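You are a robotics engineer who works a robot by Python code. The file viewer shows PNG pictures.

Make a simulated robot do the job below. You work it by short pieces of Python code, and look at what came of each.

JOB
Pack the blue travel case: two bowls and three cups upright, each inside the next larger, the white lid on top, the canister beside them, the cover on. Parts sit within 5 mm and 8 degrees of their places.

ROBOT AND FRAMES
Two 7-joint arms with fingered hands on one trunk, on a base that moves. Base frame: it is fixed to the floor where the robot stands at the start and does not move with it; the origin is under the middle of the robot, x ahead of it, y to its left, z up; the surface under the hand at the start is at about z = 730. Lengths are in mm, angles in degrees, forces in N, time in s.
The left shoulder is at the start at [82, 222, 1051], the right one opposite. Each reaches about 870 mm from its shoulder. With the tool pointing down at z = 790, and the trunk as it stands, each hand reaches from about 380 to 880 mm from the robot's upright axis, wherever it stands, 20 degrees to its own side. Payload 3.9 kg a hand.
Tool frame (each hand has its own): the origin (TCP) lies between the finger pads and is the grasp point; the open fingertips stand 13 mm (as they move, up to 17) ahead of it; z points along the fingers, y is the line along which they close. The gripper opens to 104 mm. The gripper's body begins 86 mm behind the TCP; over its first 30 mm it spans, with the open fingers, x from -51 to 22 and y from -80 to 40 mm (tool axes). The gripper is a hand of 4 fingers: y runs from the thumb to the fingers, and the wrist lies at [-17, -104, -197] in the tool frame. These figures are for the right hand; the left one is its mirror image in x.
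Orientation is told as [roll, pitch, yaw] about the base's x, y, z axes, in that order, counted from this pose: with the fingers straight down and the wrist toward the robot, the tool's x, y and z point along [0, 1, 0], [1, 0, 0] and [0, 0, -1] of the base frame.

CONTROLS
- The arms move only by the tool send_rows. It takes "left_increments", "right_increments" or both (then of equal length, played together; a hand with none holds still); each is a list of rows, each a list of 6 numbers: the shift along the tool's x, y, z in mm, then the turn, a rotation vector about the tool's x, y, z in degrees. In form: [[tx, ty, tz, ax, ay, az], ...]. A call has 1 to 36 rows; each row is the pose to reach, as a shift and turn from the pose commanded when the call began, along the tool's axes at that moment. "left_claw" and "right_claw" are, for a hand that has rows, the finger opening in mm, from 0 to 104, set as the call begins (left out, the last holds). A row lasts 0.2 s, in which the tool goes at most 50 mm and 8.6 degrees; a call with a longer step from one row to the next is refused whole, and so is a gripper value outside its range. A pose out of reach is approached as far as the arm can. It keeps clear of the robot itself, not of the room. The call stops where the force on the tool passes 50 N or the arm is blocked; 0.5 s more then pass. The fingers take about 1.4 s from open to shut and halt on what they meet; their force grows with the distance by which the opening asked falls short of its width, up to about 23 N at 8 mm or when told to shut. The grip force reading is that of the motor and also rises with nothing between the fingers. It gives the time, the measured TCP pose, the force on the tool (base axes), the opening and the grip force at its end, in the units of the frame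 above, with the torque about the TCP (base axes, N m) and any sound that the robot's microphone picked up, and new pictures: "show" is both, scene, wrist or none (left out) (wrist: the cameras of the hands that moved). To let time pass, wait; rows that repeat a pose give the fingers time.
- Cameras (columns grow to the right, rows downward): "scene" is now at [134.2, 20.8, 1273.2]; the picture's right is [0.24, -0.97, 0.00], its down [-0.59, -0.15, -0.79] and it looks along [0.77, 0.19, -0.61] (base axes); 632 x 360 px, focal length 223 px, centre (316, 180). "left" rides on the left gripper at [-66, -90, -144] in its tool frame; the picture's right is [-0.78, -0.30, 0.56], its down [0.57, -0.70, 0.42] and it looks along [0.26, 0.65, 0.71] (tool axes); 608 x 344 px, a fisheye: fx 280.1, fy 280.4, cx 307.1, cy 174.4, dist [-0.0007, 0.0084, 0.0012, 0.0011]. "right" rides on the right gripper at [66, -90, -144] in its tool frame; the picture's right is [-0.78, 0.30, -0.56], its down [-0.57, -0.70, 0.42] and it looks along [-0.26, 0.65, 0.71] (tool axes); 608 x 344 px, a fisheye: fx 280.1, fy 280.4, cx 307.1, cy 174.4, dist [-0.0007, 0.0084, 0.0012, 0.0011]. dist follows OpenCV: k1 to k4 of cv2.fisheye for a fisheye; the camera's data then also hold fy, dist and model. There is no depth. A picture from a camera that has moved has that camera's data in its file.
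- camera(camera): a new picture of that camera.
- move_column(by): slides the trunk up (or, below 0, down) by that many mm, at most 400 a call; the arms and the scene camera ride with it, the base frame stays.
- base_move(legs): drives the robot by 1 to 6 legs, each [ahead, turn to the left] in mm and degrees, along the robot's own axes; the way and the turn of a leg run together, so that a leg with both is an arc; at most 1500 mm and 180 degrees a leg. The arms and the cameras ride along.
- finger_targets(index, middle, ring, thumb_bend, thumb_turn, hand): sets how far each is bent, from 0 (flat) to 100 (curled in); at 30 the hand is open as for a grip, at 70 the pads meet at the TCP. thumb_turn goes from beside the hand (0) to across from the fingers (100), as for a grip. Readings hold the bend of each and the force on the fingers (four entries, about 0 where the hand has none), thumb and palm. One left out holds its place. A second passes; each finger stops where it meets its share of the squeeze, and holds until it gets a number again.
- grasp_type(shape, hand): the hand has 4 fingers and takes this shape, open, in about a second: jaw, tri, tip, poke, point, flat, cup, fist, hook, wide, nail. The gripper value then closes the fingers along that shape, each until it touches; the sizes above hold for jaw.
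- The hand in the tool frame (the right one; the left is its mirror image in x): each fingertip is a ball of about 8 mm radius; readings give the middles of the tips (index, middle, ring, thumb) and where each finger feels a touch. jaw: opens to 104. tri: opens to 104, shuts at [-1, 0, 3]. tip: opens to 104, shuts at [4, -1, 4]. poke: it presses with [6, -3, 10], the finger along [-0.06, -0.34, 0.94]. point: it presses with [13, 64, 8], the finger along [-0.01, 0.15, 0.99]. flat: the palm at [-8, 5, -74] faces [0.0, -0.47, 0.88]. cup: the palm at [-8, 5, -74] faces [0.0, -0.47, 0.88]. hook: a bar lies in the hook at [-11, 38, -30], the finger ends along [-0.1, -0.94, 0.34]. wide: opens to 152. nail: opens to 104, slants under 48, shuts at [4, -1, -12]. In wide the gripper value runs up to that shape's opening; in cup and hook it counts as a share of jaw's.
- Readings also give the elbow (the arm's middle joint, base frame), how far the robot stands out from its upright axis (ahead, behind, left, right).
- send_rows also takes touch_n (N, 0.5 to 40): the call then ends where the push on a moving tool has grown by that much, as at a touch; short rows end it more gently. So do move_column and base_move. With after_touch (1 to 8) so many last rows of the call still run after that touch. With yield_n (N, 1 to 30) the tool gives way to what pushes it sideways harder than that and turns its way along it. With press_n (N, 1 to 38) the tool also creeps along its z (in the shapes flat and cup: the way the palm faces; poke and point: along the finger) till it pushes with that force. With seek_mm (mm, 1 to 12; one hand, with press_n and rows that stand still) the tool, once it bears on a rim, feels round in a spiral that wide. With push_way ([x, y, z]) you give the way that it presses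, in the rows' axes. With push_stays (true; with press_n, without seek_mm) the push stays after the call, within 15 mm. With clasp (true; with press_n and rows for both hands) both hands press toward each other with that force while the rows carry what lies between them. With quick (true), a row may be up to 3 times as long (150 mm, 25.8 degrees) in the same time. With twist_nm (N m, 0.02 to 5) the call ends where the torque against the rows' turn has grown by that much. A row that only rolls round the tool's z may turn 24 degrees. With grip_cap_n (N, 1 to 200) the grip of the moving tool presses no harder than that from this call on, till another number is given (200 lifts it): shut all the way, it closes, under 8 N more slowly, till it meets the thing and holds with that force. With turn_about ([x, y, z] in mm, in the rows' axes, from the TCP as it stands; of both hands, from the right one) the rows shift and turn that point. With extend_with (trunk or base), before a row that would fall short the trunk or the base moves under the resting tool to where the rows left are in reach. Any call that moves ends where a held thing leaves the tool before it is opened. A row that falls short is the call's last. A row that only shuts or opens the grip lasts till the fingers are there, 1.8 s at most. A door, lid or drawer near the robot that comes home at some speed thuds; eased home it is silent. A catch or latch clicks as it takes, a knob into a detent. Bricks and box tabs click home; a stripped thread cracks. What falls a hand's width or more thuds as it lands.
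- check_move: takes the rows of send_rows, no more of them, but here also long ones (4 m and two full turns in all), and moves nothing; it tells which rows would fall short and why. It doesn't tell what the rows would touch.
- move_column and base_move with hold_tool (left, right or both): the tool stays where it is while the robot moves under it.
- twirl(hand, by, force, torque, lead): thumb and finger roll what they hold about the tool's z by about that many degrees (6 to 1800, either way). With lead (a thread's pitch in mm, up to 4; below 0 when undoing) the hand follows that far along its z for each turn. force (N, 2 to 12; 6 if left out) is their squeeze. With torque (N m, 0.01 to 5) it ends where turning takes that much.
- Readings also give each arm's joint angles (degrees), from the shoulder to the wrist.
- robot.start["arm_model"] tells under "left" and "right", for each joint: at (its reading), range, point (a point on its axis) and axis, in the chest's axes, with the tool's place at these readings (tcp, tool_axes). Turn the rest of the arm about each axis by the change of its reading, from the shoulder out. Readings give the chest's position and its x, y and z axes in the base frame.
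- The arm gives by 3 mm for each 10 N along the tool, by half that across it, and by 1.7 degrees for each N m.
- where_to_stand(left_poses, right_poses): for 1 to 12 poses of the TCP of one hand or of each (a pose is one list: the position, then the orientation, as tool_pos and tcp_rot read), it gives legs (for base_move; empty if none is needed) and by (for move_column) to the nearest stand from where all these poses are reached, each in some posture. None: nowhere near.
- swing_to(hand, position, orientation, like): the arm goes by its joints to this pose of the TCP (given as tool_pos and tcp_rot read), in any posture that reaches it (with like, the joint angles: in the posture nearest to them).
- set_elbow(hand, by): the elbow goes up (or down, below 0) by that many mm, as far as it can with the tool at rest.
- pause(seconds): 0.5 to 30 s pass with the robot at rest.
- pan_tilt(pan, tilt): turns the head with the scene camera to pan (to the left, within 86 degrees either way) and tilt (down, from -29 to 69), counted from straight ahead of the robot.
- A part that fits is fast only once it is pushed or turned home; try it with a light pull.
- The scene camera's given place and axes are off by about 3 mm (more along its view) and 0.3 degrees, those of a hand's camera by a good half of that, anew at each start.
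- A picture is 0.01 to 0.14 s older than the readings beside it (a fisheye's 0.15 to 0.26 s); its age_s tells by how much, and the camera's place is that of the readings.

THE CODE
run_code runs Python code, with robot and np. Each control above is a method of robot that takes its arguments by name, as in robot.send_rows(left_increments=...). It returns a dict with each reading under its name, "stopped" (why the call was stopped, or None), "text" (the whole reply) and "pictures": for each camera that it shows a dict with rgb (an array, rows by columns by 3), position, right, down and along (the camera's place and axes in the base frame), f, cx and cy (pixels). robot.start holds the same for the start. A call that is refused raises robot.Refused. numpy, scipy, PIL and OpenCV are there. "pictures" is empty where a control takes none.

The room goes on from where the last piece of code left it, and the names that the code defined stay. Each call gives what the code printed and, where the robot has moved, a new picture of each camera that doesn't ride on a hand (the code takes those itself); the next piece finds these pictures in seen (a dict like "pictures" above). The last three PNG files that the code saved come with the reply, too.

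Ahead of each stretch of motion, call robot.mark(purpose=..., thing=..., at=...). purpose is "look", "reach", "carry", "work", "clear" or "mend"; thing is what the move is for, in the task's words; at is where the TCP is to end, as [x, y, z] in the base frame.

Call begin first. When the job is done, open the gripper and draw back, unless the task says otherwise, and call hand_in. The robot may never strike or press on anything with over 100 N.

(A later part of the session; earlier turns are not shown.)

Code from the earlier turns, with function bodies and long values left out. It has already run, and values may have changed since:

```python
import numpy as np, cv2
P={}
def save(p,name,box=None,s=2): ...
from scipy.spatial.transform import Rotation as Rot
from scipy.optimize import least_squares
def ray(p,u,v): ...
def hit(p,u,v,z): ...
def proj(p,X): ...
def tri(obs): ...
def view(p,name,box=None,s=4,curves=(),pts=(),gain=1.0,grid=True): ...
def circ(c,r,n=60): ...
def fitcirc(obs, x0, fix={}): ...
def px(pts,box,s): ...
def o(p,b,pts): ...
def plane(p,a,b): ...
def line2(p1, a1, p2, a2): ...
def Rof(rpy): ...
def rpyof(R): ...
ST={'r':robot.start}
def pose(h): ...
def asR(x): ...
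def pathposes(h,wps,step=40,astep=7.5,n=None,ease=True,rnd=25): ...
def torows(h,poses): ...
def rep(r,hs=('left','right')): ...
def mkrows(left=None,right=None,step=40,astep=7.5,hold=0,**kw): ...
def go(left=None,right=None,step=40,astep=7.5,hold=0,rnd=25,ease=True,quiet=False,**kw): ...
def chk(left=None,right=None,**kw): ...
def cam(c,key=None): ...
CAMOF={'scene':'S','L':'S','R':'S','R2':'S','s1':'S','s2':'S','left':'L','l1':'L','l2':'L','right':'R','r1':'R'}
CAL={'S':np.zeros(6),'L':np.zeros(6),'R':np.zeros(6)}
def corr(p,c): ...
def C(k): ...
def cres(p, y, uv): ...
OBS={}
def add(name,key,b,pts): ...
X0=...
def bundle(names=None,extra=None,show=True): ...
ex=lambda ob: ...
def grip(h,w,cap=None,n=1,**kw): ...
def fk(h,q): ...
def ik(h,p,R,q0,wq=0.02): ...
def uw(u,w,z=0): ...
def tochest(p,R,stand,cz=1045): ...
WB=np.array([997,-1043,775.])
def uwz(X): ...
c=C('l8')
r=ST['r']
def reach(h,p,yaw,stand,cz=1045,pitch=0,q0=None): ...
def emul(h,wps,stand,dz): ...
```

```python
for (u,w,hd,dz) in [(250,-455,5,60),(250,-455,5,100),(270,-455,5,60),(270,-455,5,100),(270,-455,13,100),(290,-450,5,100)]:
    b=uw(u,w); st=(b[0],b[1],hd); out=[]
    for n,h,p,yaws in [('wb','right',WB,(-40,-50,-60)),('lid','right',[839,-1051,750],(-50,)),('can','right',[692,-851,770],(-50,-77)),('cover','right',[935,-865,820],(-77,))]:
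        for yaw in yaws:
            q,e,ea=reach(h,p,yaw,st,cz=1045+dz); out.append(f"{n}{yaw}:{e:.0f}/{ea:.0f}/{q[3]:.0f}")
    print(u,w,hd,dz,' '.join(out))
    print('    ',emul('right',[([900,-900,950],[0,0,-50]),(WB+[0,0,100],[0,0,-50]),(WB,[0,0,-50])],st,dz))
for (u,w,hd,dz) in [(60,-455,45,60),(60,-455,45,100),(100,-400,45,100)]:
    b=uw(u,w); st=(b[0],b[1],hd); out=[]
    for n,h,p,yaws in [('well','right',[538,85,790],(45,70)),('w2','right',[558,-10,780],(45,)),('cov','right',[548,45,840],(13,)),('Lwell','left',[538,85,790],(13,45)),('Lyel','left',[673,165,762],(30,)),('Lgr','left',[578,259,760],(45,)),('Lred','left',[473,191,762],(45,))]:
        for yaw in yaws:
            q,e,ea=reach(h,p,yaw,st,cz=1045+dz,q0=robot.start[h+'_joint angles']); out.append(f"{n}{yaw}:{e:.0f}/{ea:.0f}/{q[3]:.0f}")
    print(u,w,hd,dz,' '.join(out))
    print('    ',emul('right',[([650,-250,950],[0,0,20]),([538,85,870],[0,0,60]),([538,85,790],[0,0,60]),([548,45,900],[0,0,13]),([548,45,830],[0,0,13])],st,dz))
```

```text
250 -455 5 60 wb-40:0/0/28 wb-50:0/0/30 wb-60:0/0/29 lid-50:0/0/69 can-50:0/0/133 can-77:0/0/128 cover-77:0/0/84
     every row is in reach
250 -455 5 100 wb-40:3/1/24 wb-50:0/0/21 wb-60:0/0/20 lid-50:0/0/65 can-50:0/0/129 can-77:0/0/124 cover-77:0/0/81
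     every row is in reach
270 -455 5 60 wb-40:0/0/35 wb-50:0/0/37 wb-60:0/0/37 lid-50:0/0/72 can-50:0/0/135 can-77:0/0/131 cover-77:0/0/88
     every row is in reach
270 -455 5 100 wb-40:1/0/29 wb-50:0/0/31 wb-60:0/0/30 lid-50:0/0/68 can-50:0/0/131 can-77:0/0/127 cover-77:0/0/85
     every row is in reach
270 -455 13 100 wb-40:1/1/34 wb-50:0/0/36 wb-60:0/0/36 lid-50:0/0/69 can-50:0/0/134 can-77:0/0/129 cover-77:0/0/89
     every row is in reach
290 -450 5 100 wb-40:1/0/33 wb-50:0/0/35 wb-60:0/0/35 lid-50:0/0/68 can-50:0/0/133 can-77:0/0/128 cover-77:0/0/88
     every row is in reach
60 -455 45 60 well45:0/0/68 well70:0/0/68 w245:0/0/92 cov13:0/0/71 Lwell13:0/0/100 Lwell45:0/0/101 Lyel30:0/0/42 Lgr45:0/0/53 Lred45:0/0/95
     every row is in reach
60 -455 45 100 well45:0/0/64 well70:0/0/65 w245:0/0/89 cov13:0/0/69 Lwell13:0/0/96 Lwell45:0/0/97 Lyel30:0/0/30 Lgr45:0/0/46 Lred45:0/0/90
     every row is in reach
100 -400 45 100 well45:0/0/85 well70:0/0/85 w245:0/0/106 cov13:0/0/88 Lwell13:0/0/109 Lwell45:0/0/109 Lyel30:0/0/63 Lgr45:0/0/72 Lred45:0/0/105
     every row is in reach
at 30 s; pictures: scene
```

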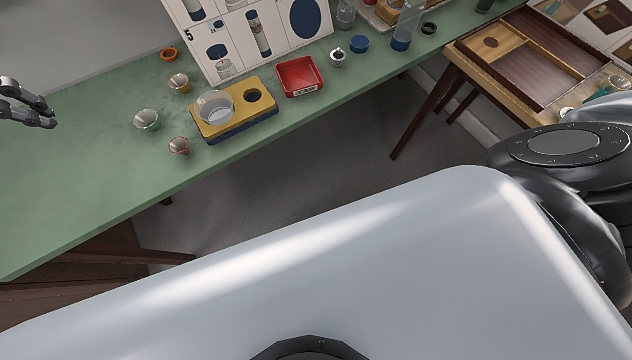

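```python
robot.mark(purpose="reach",thing="white bowl",at=[997,-1043,775])
r=robot.move_column(by=85); ST['r']=r
r=robot.pan_tilt(pan=-30,tilt=45); ST['r']=r
r=robot.base_move(legs=[[0,-60.2],[324,0],[246,65]]); ST['r']=r; rep(r)
print(r['robot x, y, heading'],uwz(np.r_[r['robot x, y, heading'][:2],0]),r['chest position'])
P['s9']=r['pictures']['scene']; CAMOF['s9']='S'
P['r9']=cam('right'); CAMOF['r9']='R'
view(C('r9'),'a.png',None,2.5,gain=1.3,pts=[WB,[839,-1051,744],[692,-851,776]])
```

```text
t 40.6 stopped: None
  left [742.9, -38.0, 1057.1] [0.0, 0.1, -70.0] F [-0.5, 0.2, -0.1] w 98.1 ff [0.0, 0.1, 0.1, 0.1, 0.1, 0.0] 
    tips [[-12.2, 58.6, 2.6], [11.1, 59.2, 4.1], [30.0, -7.4, -54.1], [-0.1, -61.2, 1.2]] J [8.5, 64.8, 30.6, 125.2, 114.2, -105.2, -29.4] elb [454.1, 107.8, 1030.4]
  right [930.3, -814.8, 1113.5] [0.1, 0.0, -55.0] F [-0.5, 0.0, -0.8] w 103.7 ff [0.1, 0.1, 0.0, 0.0, 0.0, 0.0] 
    tips [[12.2, 59.3, 3.6], [-11.2, 59.6, 3.6], [-34.4, 59.5, 0.2], [-0.1, -60.1, 0.7]] J [46.4, 97.3, -19.8, 93.9, -113.5, 100.8, -115.0] elb [559.4, -873.3, 1199.6]
[372.6, -387.6, 5.0] [ 272.6 -463.4    0. ] [372.5, -390.9, 1132.0]
at 41 s; pictures: scene, a.png
```

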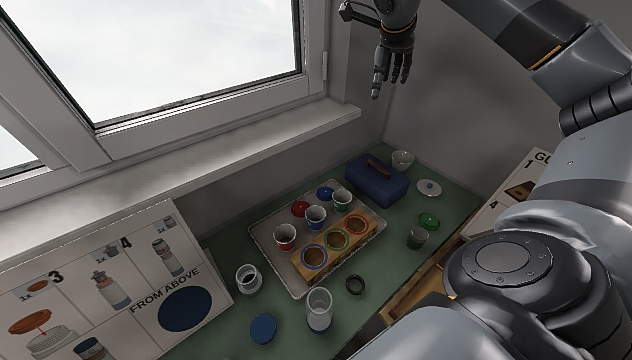

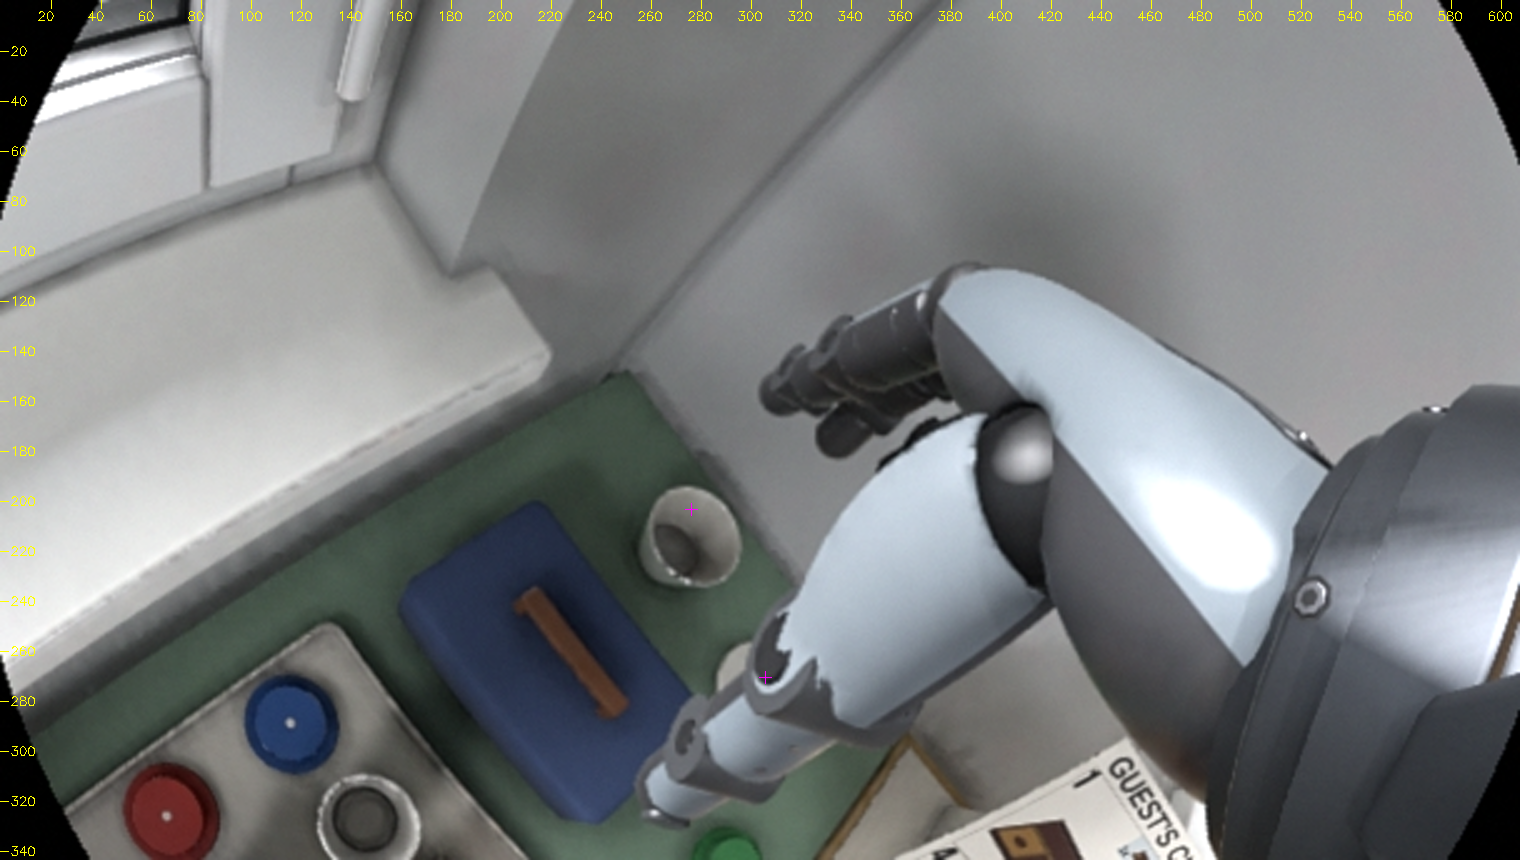

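```python
view(C('r9'),'a.png',(150,140,330,340),6,gain=1.3)
view(C('s9'),'b.png',(335,135,455,260),10,gain=1.6)
```

```text
at 41 s; pictures: a.png, b.png
```

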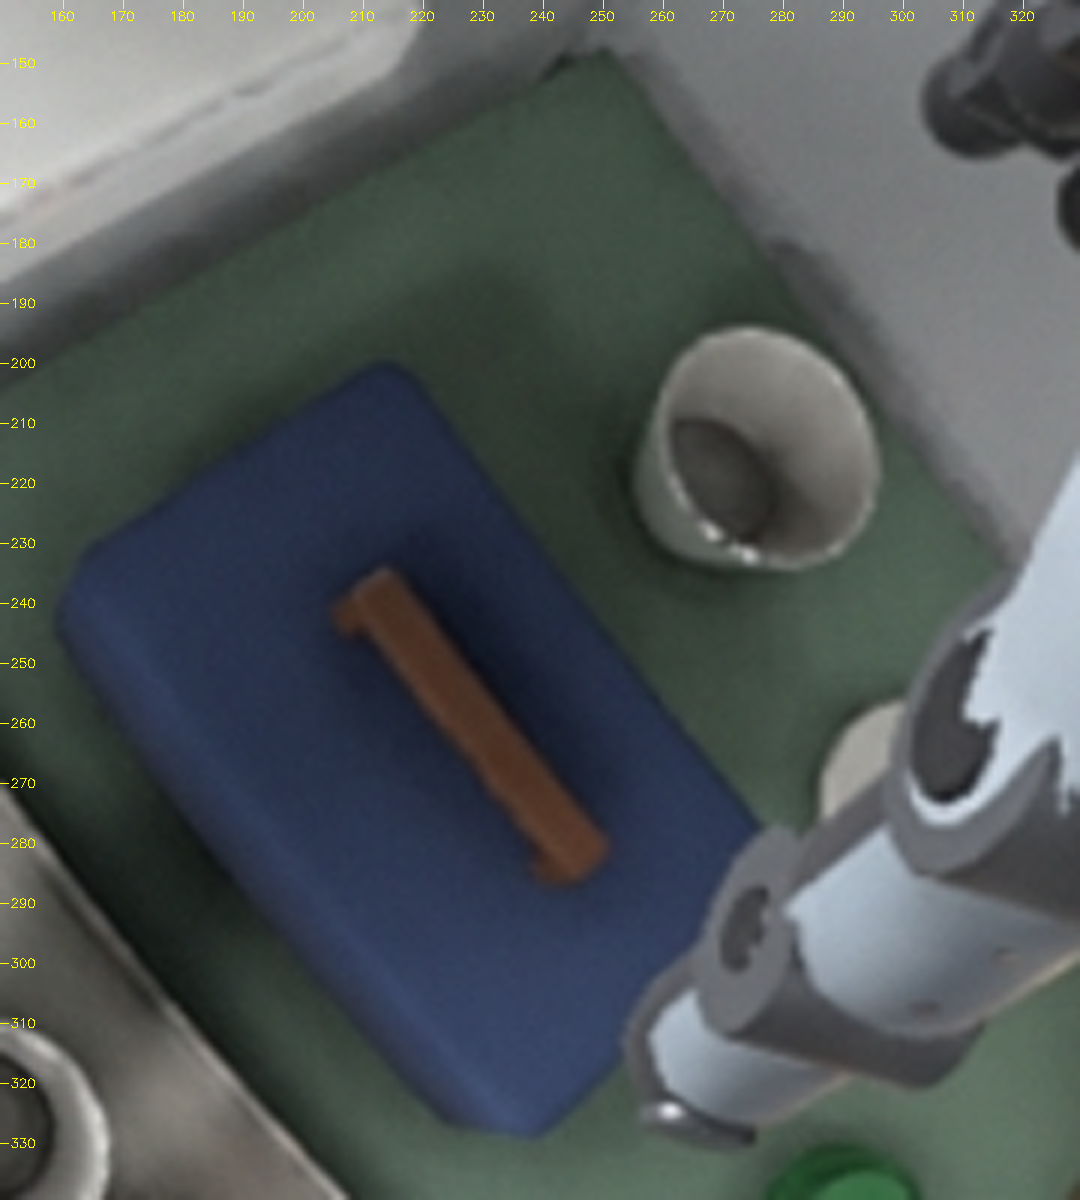

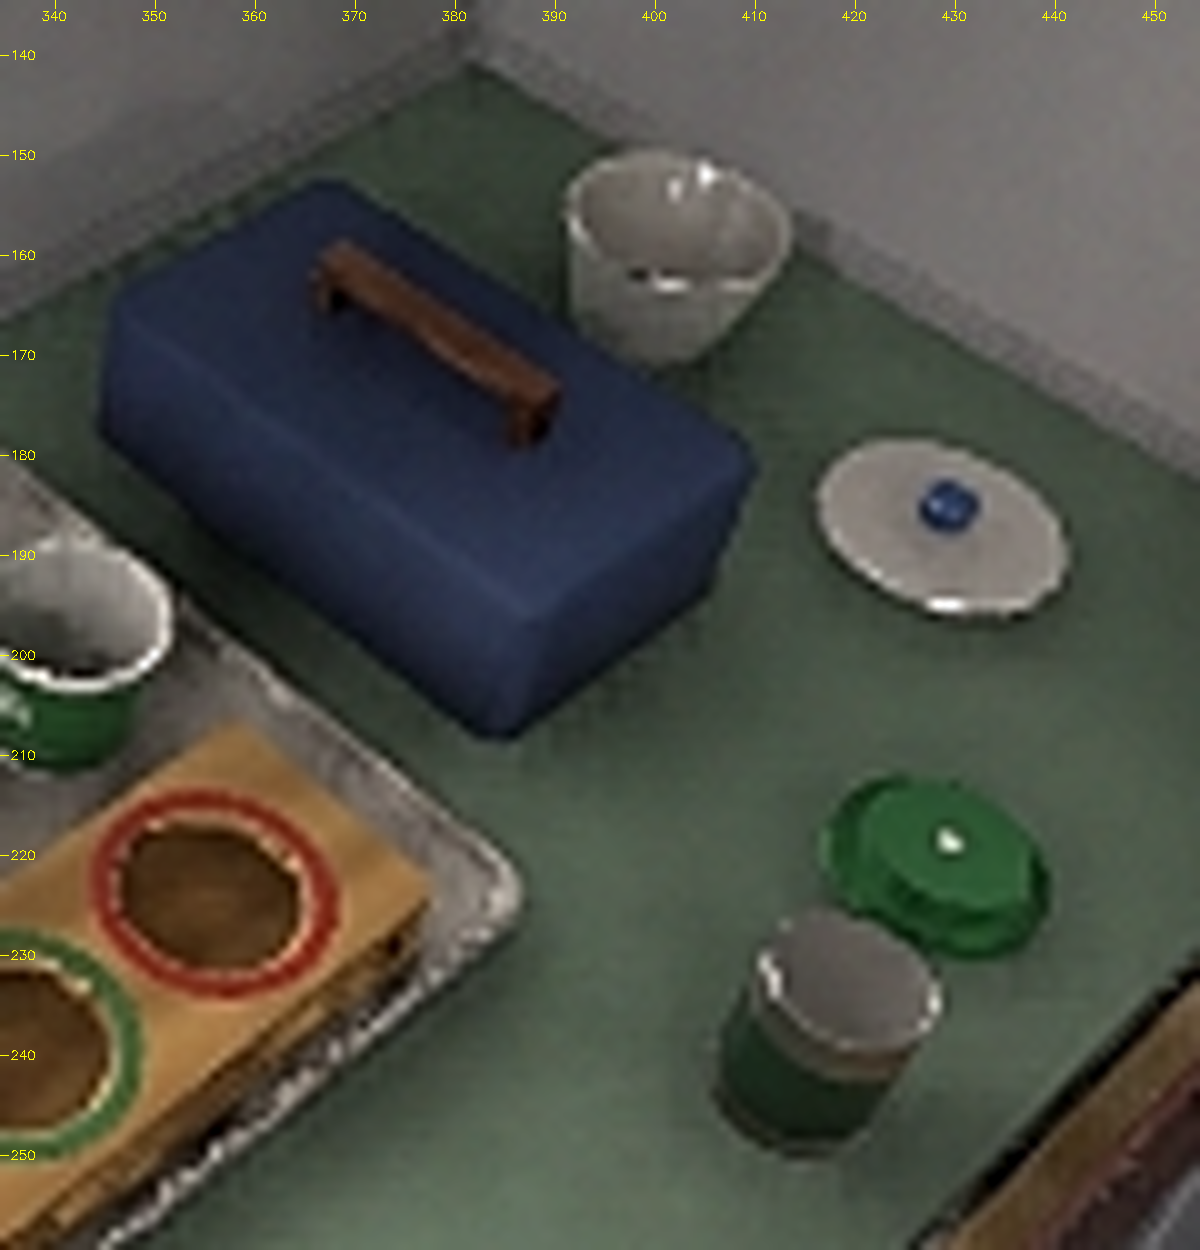

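```python
b4=((150,140),6); b5=((335,135),10); b6=((210,0),8)
add('wb','r9',b4,[(655,420),(685,352),(750,325),(830,360),(880,455),(855,540),(785,570),(700,535),(663,480)])
add('wb','s9',b5,[(565,215),(595,165),(660,149),(750,175),(792,232),(760,280),(690,293),(605,268)])
add('wb','r1',b6,[(636,230),(675,203),(750,222),(810,285),(825,335),(785,360),(700,325),(655,280)])
add('wbin','r9',b4,[(690,418),(745,440),(780,495),(765,540)])
add('lid','s9',b5,[(815,505),(845,455),(910,437),(1010,470),(1069,550),(1040,600),(970,615),(870,578)])
add('lid','r1',b6,[(792,580),(840,539),(920,575),(975,645),(980,700),(930,717),(850,675),(808,625)])
add('can','s9',b5,[(755,960),(775,918),(820,907),(900,940),(942,1000),(920,1042),(870,1053),(790,1020)])
add('can','r1',b6,[(758,940),(795,905),(860,925),(898,990),(880,1038),(830,1040),(775,1000)])
X0.update({'wb':[980,-1040,780,40],'lid':[839,-1051,738,40],'can':[692,-851,780,22],'wbin':[980,-1040,735,22]})
def ex2(ob): return ex(ob)+[(ob['wbin'][0]-ob['wb'][0])/.3,(ob['wbin'][1]-ob['wb'][1])/.3]
bundle(extra=ex2)
for n,ob in [('handle far',[('r9',*px([372,582],*b4)),('s9',*px([333,252],*b5)),('r1',*px([447,168],*b6))]),
             ('handle near',[('r9',*px([590,862],*b4)),('s9',*px([547,395],*b5)),('r1',*px([638,358],*b6))]),
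             ('knob',[('s9',*px([948,502],*b5)),('r1',323,76)]),
             ('table corner',[('r9',*px([605,47],*b4)),('s9',*px([470,65],*b5)),('r1',*px([535,100],*b6))]),
             ('sill corner',[('r9',220,141),('s9',361,110),('s1',408,83)])]:
    X,e=tri([(C(k),u,v) for k,u,v in ob]); print(n,X,uwz(X),e)
print(uwz(X0['wb'][:3]))
```

```text
S [3.57, -0.39, 8.68, 0.16, 0.11, 0.26]
L [-1.14, -0.91, 0.71, -0.0, 0.16, 0.16]
R [0.1, 2.69, 0.06, -0.11, 0.16, 0.11]
glass0 [714.7 295.1 780.2  47. ] [('scene', 0.19), ('left', 0.3), ('right', 0.4), ('R2', 0.32)]
green [579.1 258.5 763.3  30.6] [('scene', 0.17), ('left', 0.33), ('R2', 0.37)]
yellow [673.8 164.2 765.7  27.2] [('scene', 0.21), ('left', 0.47), ('right', 0.45), ('R2', 0.32), ('l2', 0.48)]
red [473.3 190.5 764.7  23.9] [('scene', 0.23), ('left', 0.25), ('R2', 0.16)]
well [538.1  84.5 764.6  42.7] [('scene', 0.2), ('left', 0.33), ('right', 0.76), ('R2', 0.22)]
well2 [558.6 -11.2 764.8  24.4] [('scene', 0.11), ('left', 0.27), ('right', 0.31), ('R2', 0.13)]
glass [692.9 240.5 780.2  47. ] [('l2', 0.26), ('s2', 0.23)]
glassin [692.9 240.5 734.9  32.2] [('l2', 0.67), ('s2', 0.15)]
wb [  973.4 -1029.1   784.2    44.2] [('r9', 0.25), ('s9', 0.34), ('r1', 0.66)]
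wbin [  973.3 -1029.2   734.8    28.5] [('r9', 0.53)]
lid [  836.2 -1054.    731.2    45.4] [('s9', 0.24), ('r1', 0.17)]
can [ 685.1 -843.1  781.1   24.7] [('s9', 0.22), ('r1', 0.4)]
handle far [ 980.6 -863.1  822.5] [  753.9 -1066.9   822.5] [array([-0.7, -0.3]), array([-0.1,  0.1]), array([0.6, 0.1])]
handle near [ 886.4 -882.7  824.3] [  657.7 -1064.1   824.3] [array([-0.4, -0.2]), array([-0.3, -0. ]), array([0.7, 0.3])]
knob [  835.7 -1053.    742.4] [  569.  -1218.    742.4] [array([0.1, 0.1]), array([-0.1, -0.2])]
table corner [ 1152.9 -1079.4   731.2] [  871.3 -1317.2   731.2] [array([-0.7,  0. ]), array([ 0.2, -0.2]), array([0.1, 0.2])]
sill corner [1071.7 -867.8  970.8] [  841.4 -1092.5   970.8] [array([-2.4, -1.5]), array([-0.5,  0.5]), array([ 1.1, -0.3])]
[  708.4 -1226.7   784.2]
at 41 s; pictures: none, as the robot has not moved
```

```python
robot.mark(purpose="reach",thing="white bowl",at=[973,-1029,783])
r=robot.grasp_type(shape='tri',hand='right'); ST['r']=r
wp=[([965,-1005,900],[0,0,-52]),([973.4,-1029,850],[0,0,-52]),([973.4,-1029,825],[0,0,-52])]
chk(right=wp)
r=go(right=wp,hold=1)
P['r10']=cam('right'); CAMOF['r10']='R'
view(C('r10'),'a.png',(80,120,400,344),4.5,gain=1.3,curves=[circ(X0[k][:3],X0[k][3]) for k in ['wb','wbin']])
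```

```text
every row is in reach
right fingertips at the last pose, as now bent (base frame): [[1019.0, -1070.0, 821.0], [1001.0, -1084.0, 820.0], [945.0, -1043.0, 875.0], [936.0, -983.0, 823.0]]
t 44.2 stopped: None
  right [972.3, -1030.3, 824.6] [0.0, 0.3, -52.0] F [0.3, 0.5, 0.1] w 103.8 ff [0.1, 0.0, 0.0, 0.1, 0.1, 0.0] 
    tips [[12.2, 59.3, 3.6], [-11.2, 59.6, 3.6], [-29.5, -6.0, -53.5], [-0.1, -60.1, 0.7]] J [25.8, 82.5, -32.6, 55.1, -114.4, 51.1, -136.7] elb [571.9, -873.5, 1104.0]
   ["right joints allow a turn about the tool's z of: [60.0, -20.0]"]
at 44 s; pictures: scene, a.png
```

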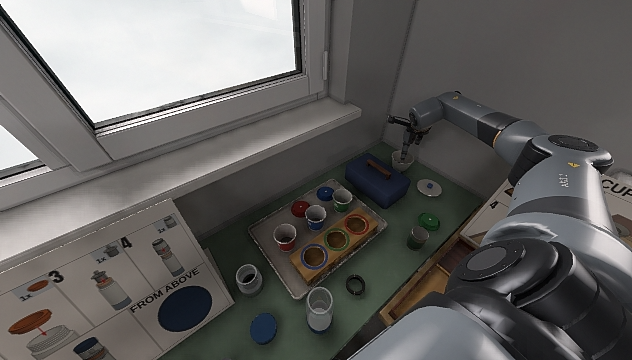

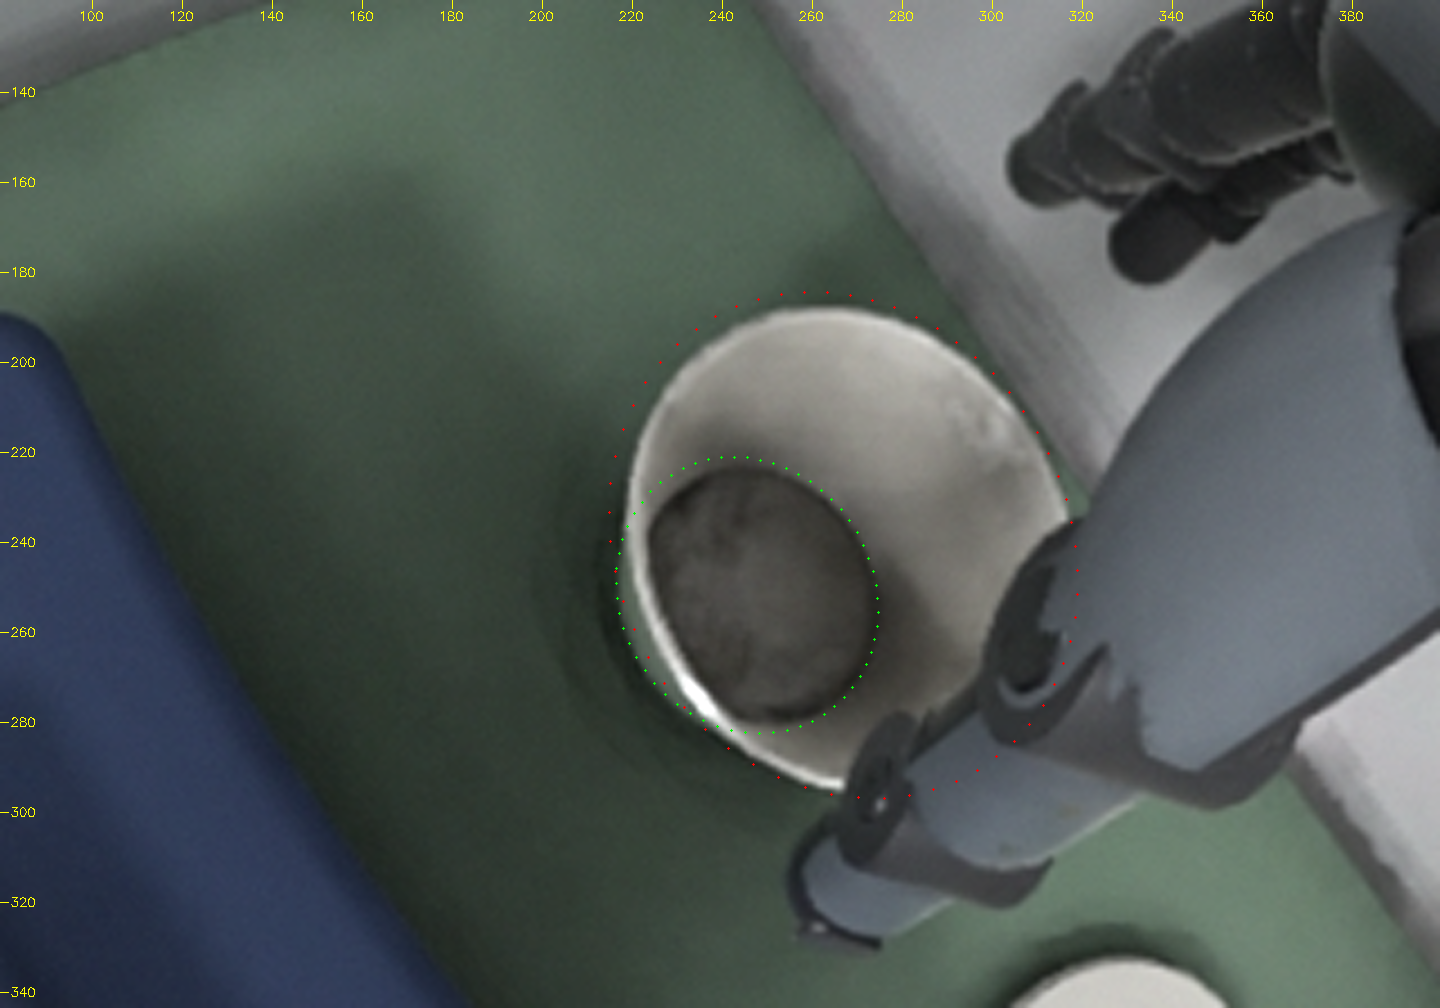

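```python
b7=((80,120),4.5)
add('wb','r10',b7,[(627,510),(645,425),(710,345),(820,306),(920,330),(1010,400),(1060,490),(835,792),(740,748),(670,680),(635,600)])
add('wbin','r10',b7,[(665,497),(735,466),(815,492),(865,555),(877,620),(850,690),(785,722)])
# sign of the residual for a point outside the circle
print(cres(C('r10'),X0['wb'],proj(C('r10'),circ(X0['wb'][:3],X0['wb'][3]+2,4))))
RIMS={'glass0','glass','green','yellow','red','wb','lid','can'}
def bundle(names=None,extra=None,show=True):
    names=names or list(OBS)
    def unpack(x): return {'S':x[:6],'L':x[6:12],'R':x[12:18]},{n:x[20+4*i:24+4*i] for i,n in enumerate(names)}
    def res(x):
        cal,ob=unpack(x); out=[cal['S']/[3,3,6,.3,.3,.3],cal['L']/[1.7,1.7,2.5,.17,.17,.17],cal['R']/[1.7,1.7,2.5,.17,.17,.17],x[18:20]/0.5]
        cc={}
        for n in names:
            for k,uv in OBS[n]:
                if k not in cc: cc[k]=corr(P[k],cal[CAMOF[k]])
                bias=(x[18] if CAMOF[k]=='S' else x[19]) if n in RIMS else 0
                out.append((cres(cc[k],ob[n],uv)-bias)/0.5*min(1,np.sqrt(8/len(uv))))
        if extra: out.append(np.array(extra(ob),float))
        return np.concatenate(out)
    x=np.concatenate([CAL['S'],CAL['L'],CAL['R'],[0,0]]+[X0[n] for n in names]).astype(float)
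    s=least_squares(res,x,jac='2-point',loss='soft_l1',max_nfev=25)
    cal,ob=unpack(s.x)
    for k in cal: CAL[k]=cal[k].copy()
    for n in names: X0[n]=ob[n].copy()
    if show:
        print('bias',s.x[18:20].round(2).tolist())
        for k in cal: print(k,np.round(cal[k],2).tolist())
        for n in names: print(n,ob[n],[(k,round(float(np.std(cres(C(k),ob[n],uv))),2)) for k,uv in OBS[n]])
bundle(extra=ex2)
```

```text
[-2.5 -2.7 -2.6 -1.8]
bias [-0.31, -0.6]
S [3.5, -0.07, 8.54, 0.18, 0.16, 0.33]
L [0.12, -0.51, 0.4, 0.09, 0.11, 0.16]
R [0.08, 1.82, -1.54, -0.26, 0.29, 0.03]
glass0 [713.6 293.8 781.3  45.9] [('scene', 0.19), ('left', 0.3), ('right', 0.4), ('R2', 0.36)]
green [578.4 257.4 764.5  29.6] [('scene', 0.17), ('left', 0.35), ('R2', 0.38)]
yellow [673.3 163.5 766.3  26.5] [('scene', 0.16), ('left', 0.23), ('right', 0.36), ('R2', 0.21), ('l2', 0.31)]
red [472.9 189.8 765.4  23.1] [('scene', 0.14), ('left', 0.24), ('R2', 0.12)]
well [537.6  84.1 765.2  42.6] [('scene', 0.17), ('left', 0.31), ('right', 0.67), ('R2', 0.21)]
well2 [557.9 -11.4 765.4  24.4] [('scene', 0.12), ('left', 0.17), ('right', 0.3), ('R2', 0.15)]
glass [692.1 239.3 781.3  46.1] [('l2', 0.26), ('s2', 0.23)]
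glassin [692.1 239.4 736.5  31.9] [('l2', 0.68), ('s2', 0.16)]
wb [  971.6 -1029.6   784.5    42.5] [('r9', 0.22), ('s9', 0.34), ('r1', 0.56), ('r10', 0.4)]
wbin [  971.8 -1029.6   736.7    26.9] [('r9', 0.57), ('r10', 0.36)]
lid [  833.8 -1052.6   733.     43.3] [('s9', 0.16), ('r1', 0.07)]
can [ 683.5 -841.5  783.5   23.3] [('s9', 0.27), ('r1', 0.34)]
at 44 s; pictures: none, as the robot has not moved
```

```python
r=go(right=[([971.6,-1029.6,782.5],[0,0,-52])],step=16,hold=1)
r=grip('right',60,8)
P['r11']=cam('right'); CAMOF['r11']='R'
view(C('r11'),'a.png',(120,120,440,344),4.5,gain=1.3,curves=[circ(X0[k][:3],X0[k][3]) for k in ['wb','wbin']])
```

```text
t 45.7 stopped: None
  right [972.3, -1030.5, 782.0] [0.3, -0.2, -52.0] F [-0.8, -0.2, 0.0] w 103.8 ff [0.0, 0.0, 0.1, 0.0, 0.1, 0.0] 
    tips [[12.2, 59.3, 3.6], [-11.2, 59.6, 3.6], [-29.5, -6.0, -53.5], [-0.1, -60.1, 0.7]] J [25.2, 78.6, -34.3, 52.2, -116.8, 46.8, -135.3] elb [577.7, -871.8, 1081.8]
   ["right joints allow a turn about the tool's z of: [60.0, -20.0]"]
t 47.0 stopped: None
  right [972.8, -1030.2, 781.9] [0.3, -0.1, -52.0] F [0.1, 0.5, 0.2] w 81.9 ff [4.0, 2.4, 0.1, 0.0, 6.5, 0.1] 
    tips [[11.6, 46.1, 4.1], [-11.1, 47.7, 4.3], [-30.2, -7.0, -58.6], [-0.3, -47.8, 3.3]] J [25.3, 78.4, -34.3, 52.0, -116.7, 46.8, -135.5] elb [579.8, -870.8, 1081.8]
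   ['left_mean force: [-0.11, -0.12, 0.02]', 'right_mean force: [-0.22, -0.08, -0.03]', 'right_touch: [[9.6, 42.5, 0.3], [-9.4, 41.2, 1.1], -, [1.3, -42.8, 0.0]]', "right joints allow a turn about the tool's z of: [60.0, -20.0]"]
   grip 7.9 bend [40.0, 40.0, 98.0, 37.0, 99.0]
at 47 s; pictures: scene, a.png
```

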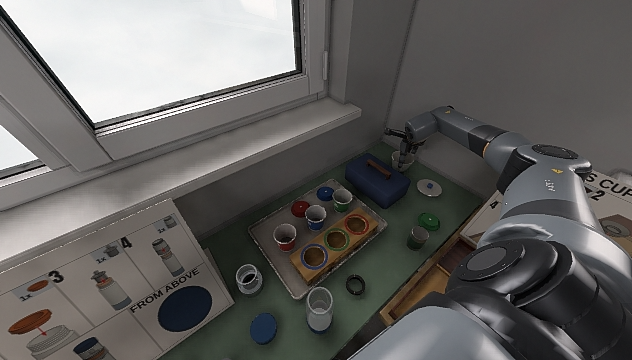

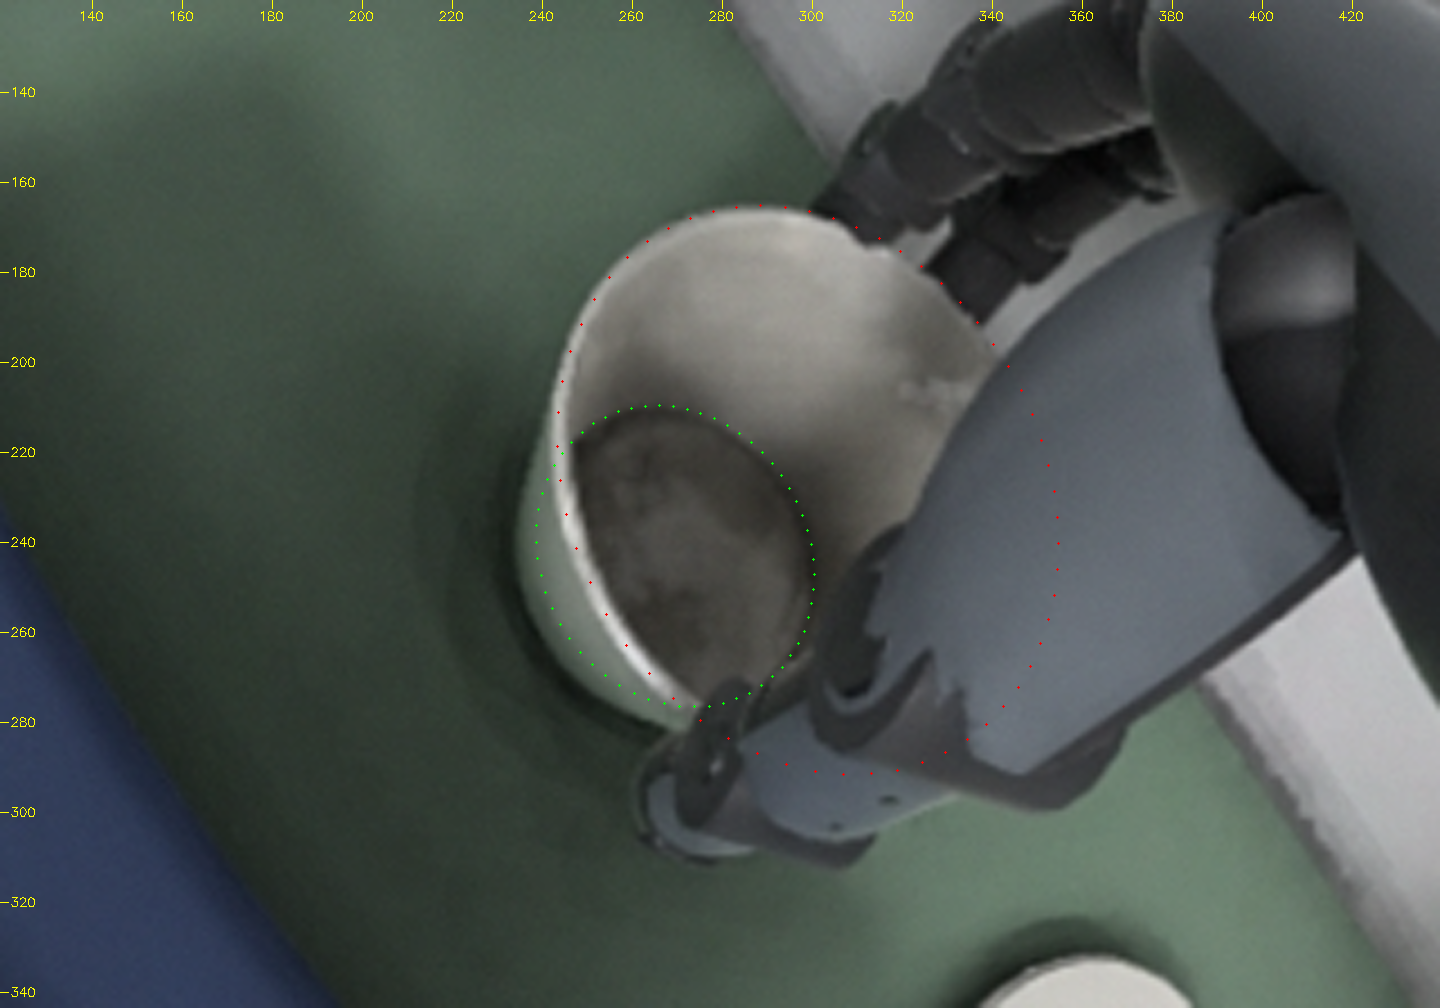

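```python
robot.mark(purpose="carry",thing="white bowl",at=[538,84,797])
wp=[([972,-1029,900],[0,0,-52]),([860,-830,1010],[0,0,-30])]
chk(right=wp)
r=go(right=wp,step=30)
P['r12']=cam('right'); CAMOF['r12']='R'
view(C('r12'),'a.png',(120,120,440,344),4.5,gain=1.3,curves=[circ(pose('right')[0]+[0,0,2.6],42.5)])
def simlegs(legs,st=None):
    x,y,h=st if st is not None else ST['r']['robot x, y, heading']; out=[]
    for d,a in legs:
        for k in range(20):
            x+=d/20*np.cos(np.radians(h+a/40)); y+=d/20*np.sin(np.radians(h+a/40)); h+=a/20; out.append((x,y,h))
    return np.array(out)
def sweep(legs):
    r=ST['r']; x,y,h=r['robot x, y, heading']; Z=Rot.from_euler('z',h,degrees=True).as_matrix()
    pts={k:Z.T@(np.array(r[k])-[x,y,0]) for k in ['left_tool_pos','left_elbow','right_tool_pos','right_elbow']}
    pts['colRR']=np.array([-205,-115,730.]); pts['colRL']=np.array([-205,115,730.]); pts['axis']=np.zeros(3)
    tr=simlegs(legs)
    for k,p in pts.items():
        Q=np.array([uwz(Rot.from_euler('z',t[2],degrees=True).apply(p)+[t[0],t[1],0]) for t in tr])
        print(k,'end',Q[-1],'umax',Q[Q[:,0].argmax()],'wmin',Q[Q[:,1].argmin()])
    print('end',tr[-1])
sweep([[-150,38]])
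```

```text
every row is in reach
right fingertips at the last pose, as now bent (base frame): [[905.0, -842.0, 1005.0], [895.0, -861.0, 1005.0], [839.0, -850.0, 1067.0], [819.0, -804.0, 1005.0]]
t 50.4 stopped: None
  right [860.7, -827.5, 1009.9] [-0.4, 0.0, -30.2] F [0.2, 0.1, -0.8] w 80.6 ff [3.9, 2.5, 0.0, 0.0, 6.3, 0.0] 
    tips [[11.6, 46.1, 4.1], [-10.8, 45.9, 4.2], [-29.2, -4.8, -63.5], [-0.3, -47.8, 3.3]] J [30.6, 137.0, -45.0, 113.8, -79.6, 42.0, -133.4] elb [444.5, -823.0, 1324.3]
   ['right_touch: [[9.4, 41.1, 0.5], [-10.2, 40.6, 2.4], -, [0.8, -42.6, 0.1]]', "right joints allow a turn about the tool's z of: [320.0, -20.0]"]
left_tool_pos end [ 319.   -17.8 1055.4] umax [ 698.1 -193.1 1055.4] wmin [ 698.1 -193.1 1055.4]
left_elbow end [  -4.3   -6.1 1030.4] umax [ 443.8    6.8 1030.4] wmin [  -4.3   -6.1 1030.4]
right_tool_pos end [ 754.8 -687.3 1009.9] umax [ 754.8 -687.3 1009.9] wmin [ 655.8 -990.8 1009.9]
right_elbow end [ 374.5 -856.4 1324.3] umax [ 374.5 -856.4 1324.3] wmin [ 248.8 -903.4 1324.3]
colRR end [   6.4 -691.7  730. ] umax [  48.5 -553.5  730. ] wmin [   6.4 -691.7  730. ]
colRL end [-107.2 -491.8  730. ] umax [  74.5 -325.   730. ] wmin [-107.2 -491.8  730. ]
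axis end [ 127.9 -490.5    0. ] umax [ 265.2 -462.4    0. ] wmin [ 127.9 -490.5    0. ]
end [ 238.1 -447.5   43. ]
at 50 s; pictures: scene, a.png
```

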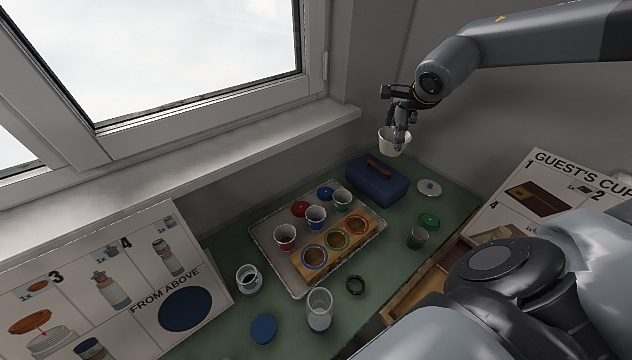

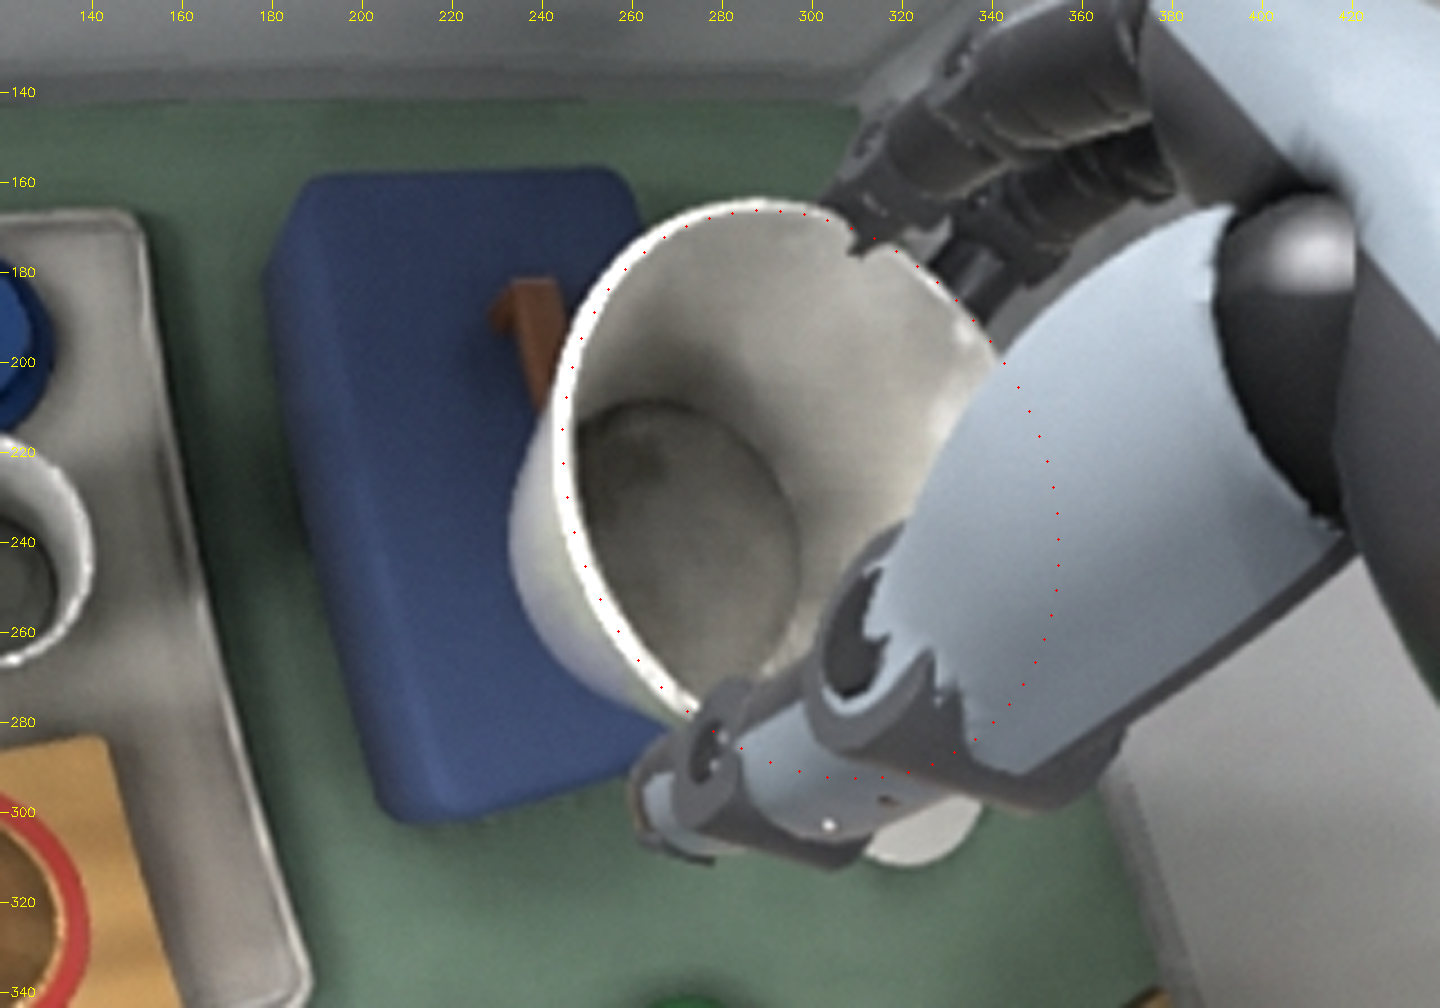

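```python
legs=[[-80,0],[-80,40]]
sweep(legs)
r=robot.base_move(legs=legs); ST['r']=r; rep(r)
print(r['robot x, y, heading'],uwz(np.r_[r['robot x, y, heading'][:2],0]),r['chest position'])
r=robot.pan_tilt(pan=8,tilt=45); ST['r']=r
P['s13']=r['pictures']['scene']; CAMOF['s13']='S'
wl=X0['well']
cs=[circ([wl[0],wl[1],790.6],46.1),circ(X0['well2'][:3],X0['well2'][3])]+[circ(X0[k][:3],X0[k][3]) for k in ['green','yellow','red']]
view(C('s13'),'a.png',(220,130,420,260),7.5,gain=1.3,curves=cs)
```

```text
left_tool_pos end [ 291.2   11.6 1055.4] umax [ 710.2 -208.  1055.4] wmin [ 710.2 -208.  1055.4]
left_elbow end [ -32.2   12.  1030.4] umax [ 462.8    0.2 1030.4] wmin [ 462.8    0.2 1030.4]
right_tool_pos end [ 750.1 -642.3 1009.9] umax [ 750.1 -642.3 1009.9] wmin [  641.5 -1003.9  1009.9]
right_elbow end [ 375.9 -824.6 1324.3] umax [ 375.9 -824.6 1324.3] wmin [ 237.7 -903.  1324.3]
colRR end [   2.4 -672.8  730. ] umax [  49.1 -546.6  730. ] wmin [   2.4 -672.8  730. ]
colRL end [-118.2 -476.9  730. ] umax [  82.7 -319.1  730. ] wmin [-118.2 -476.9  730. ]
axis end [ 116.7 -467.5    0. ] umax [ 268.7 -462.8    0. ] wmin [ 116.7 -467.5    0. ]
end [ 221.9 -427.7   45. ]
t 53.4 stopped: None
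  left [280.3, 79.6, 1056.4] [0.0, 0.1, -30.1] F [-0.4, -0.2, -0.5] w 98.1 ff [0.0, 0.0, 0.0, 0.0, 0.0, 0.0] 
    tips [[-12.2, 58.6, 2.6], [11.1, 59.2, 4.1], [30.0, -7.4, -54.1], [-0.1, -61.2, 1.2]] J [8.5, 64.8, 30.6, 125.3, 114.2, -105.2, -29.4] elb [-35.0, 6.5, 1028.7]
  right [877.0, -451.6, 1010.2] [-0.5, -0.1, 9.9] F [-0.1, -0.5, -1.5] w 81.7 ff [3.5, 3.0, 0.0, 0.1, 6.3, 0.0] 
    tips [[11.6, 46.1, 4.1], [-10.8, 45.9, 4.2], [-30.3, -4.2, -65.2], [-1.4, -47.8, 4.7]] J [30.6, 137.1, -45.1, 113.7, -79.4, 41.9, -133.7] elb [552.1, -712.7, 1326.0]
   ['right_touch: [[9.8, 41.8, 0.3], [-9.7, 40.5, 1.9], -, [-0.5, -41.3, 0.1]]']
[219.4, -430.8, 44.6] [ 113.6 -469.9    0. ] [221.4, -429.6, 1131.1]
at 55 s; pictures: scene, a.png
```

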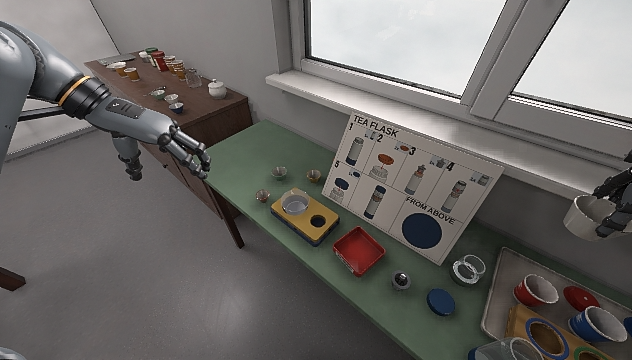

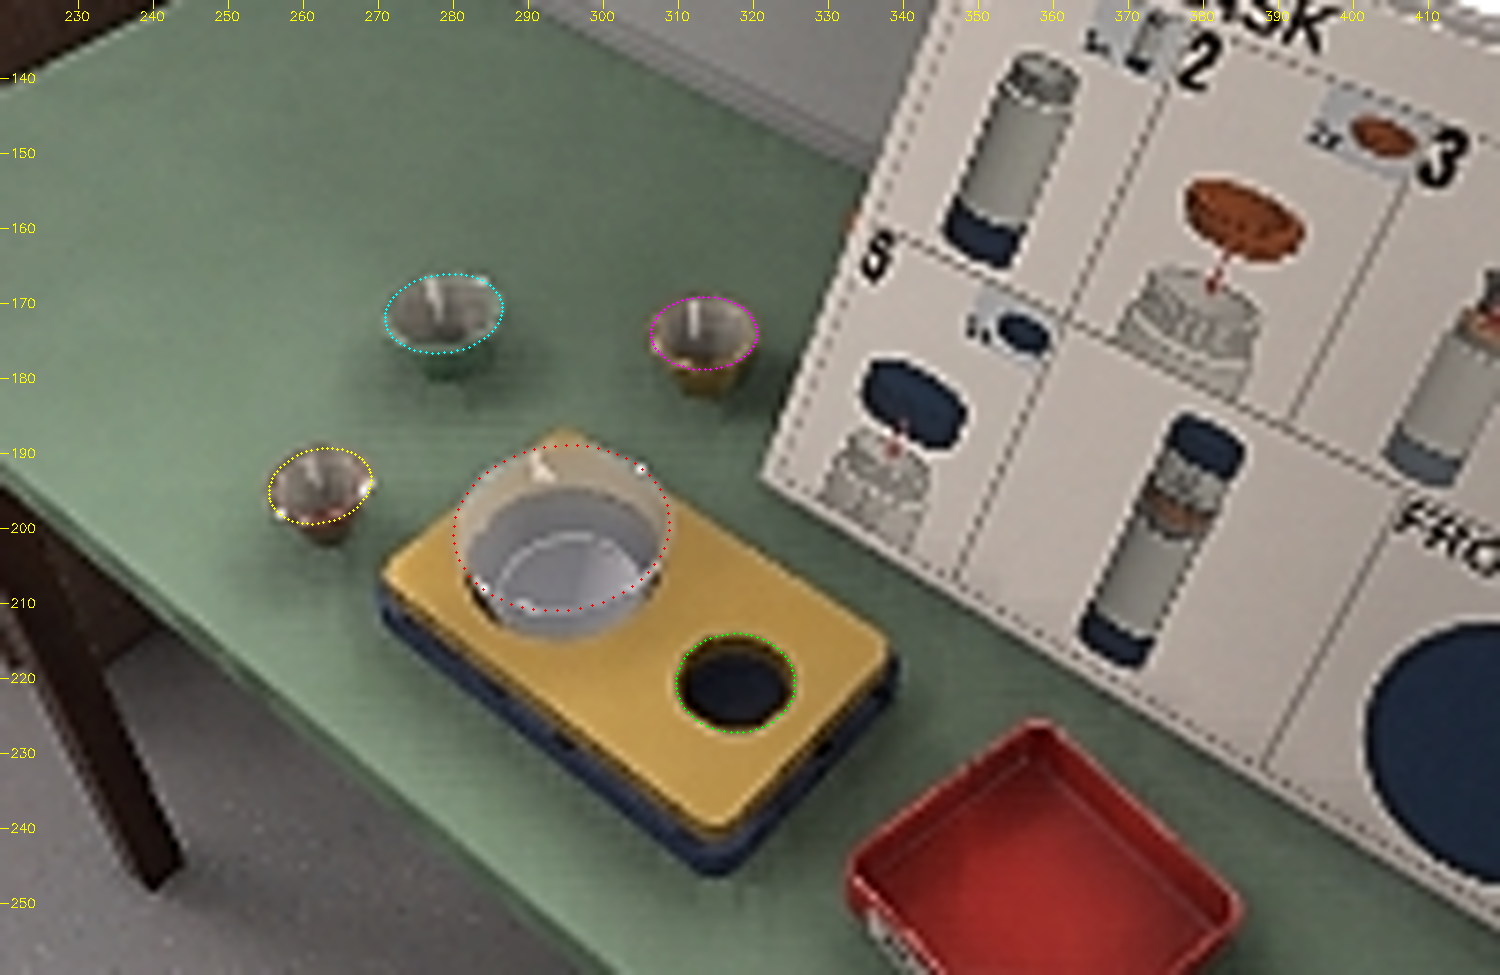

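```python
wp=[(uw(655,-440,990),[0,0,28]),(uw(570,-170,920),[0,0,55]),([537.6,84.1,880],[0,0,65]),([537.6,84.1,856],[0,0,65])]
c=chk(right=wp,step=35)
if 'every row' in c['text']:
    r=go(right=wp,step=35,hold=1)
    P['r14']=cam('right'); CAMOF['r14']='R'; P['s14']=cam('scene'); CAMOF['s14']='S'; P['l14']=cam('left'); CAMOF['l14']='L'
    cs=[circ([wl[0],wl[1],790.6],46.1),circ(pose('right')[0]+[0,0,2.6],42.5),circ(X0['well2'][:3],X0['well2'][3])]
    view(C('r14'),'a.png',(120,120,440,344),4.5,gain=1.3,curves=cs)
    view(C('l14'),'b.png',None,2.5,gain=1.3,curves=cs)
```

```text
every row is in reach
right fingertips at the last pose, as now bent (base frame): [[546.0, 131.0, 853.0], [566.0, 122.0, 853.0], [562.0, 69.0, 922.0], [516.0, 42.0, 853.0]]
t 59.7 stopped: None
  right [536.2, 86.0, 856.6] [0.2, -0.1, 65.1] F [-0.4, 0.0, -1.0] w 77.1 ff [3.4, 2.5, 0.1, 0.1, 5.8, 0.0] 
    tips [[11.6, 46.1, 4.1], [-10.8, 45.9, 4.2], [-30.3, -4.2, -65.2], [0.9, -47.6, 2.9]] J [66.9, 17.8, -55.9, 75.0, -140.7, 70.5, -135.2] elb [639.6, -336.3, 1045.1]
   ['right_touch: [[10.3, 42.4, 0.1], [-10.2, 40.3, 2.7], -, [0.5, -41.9, -0.7]]', "right joints allow a turn about the tool's z of: [80.0, -30.0]"]
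at 60 s; pictures: scene, a.png, b.png
```

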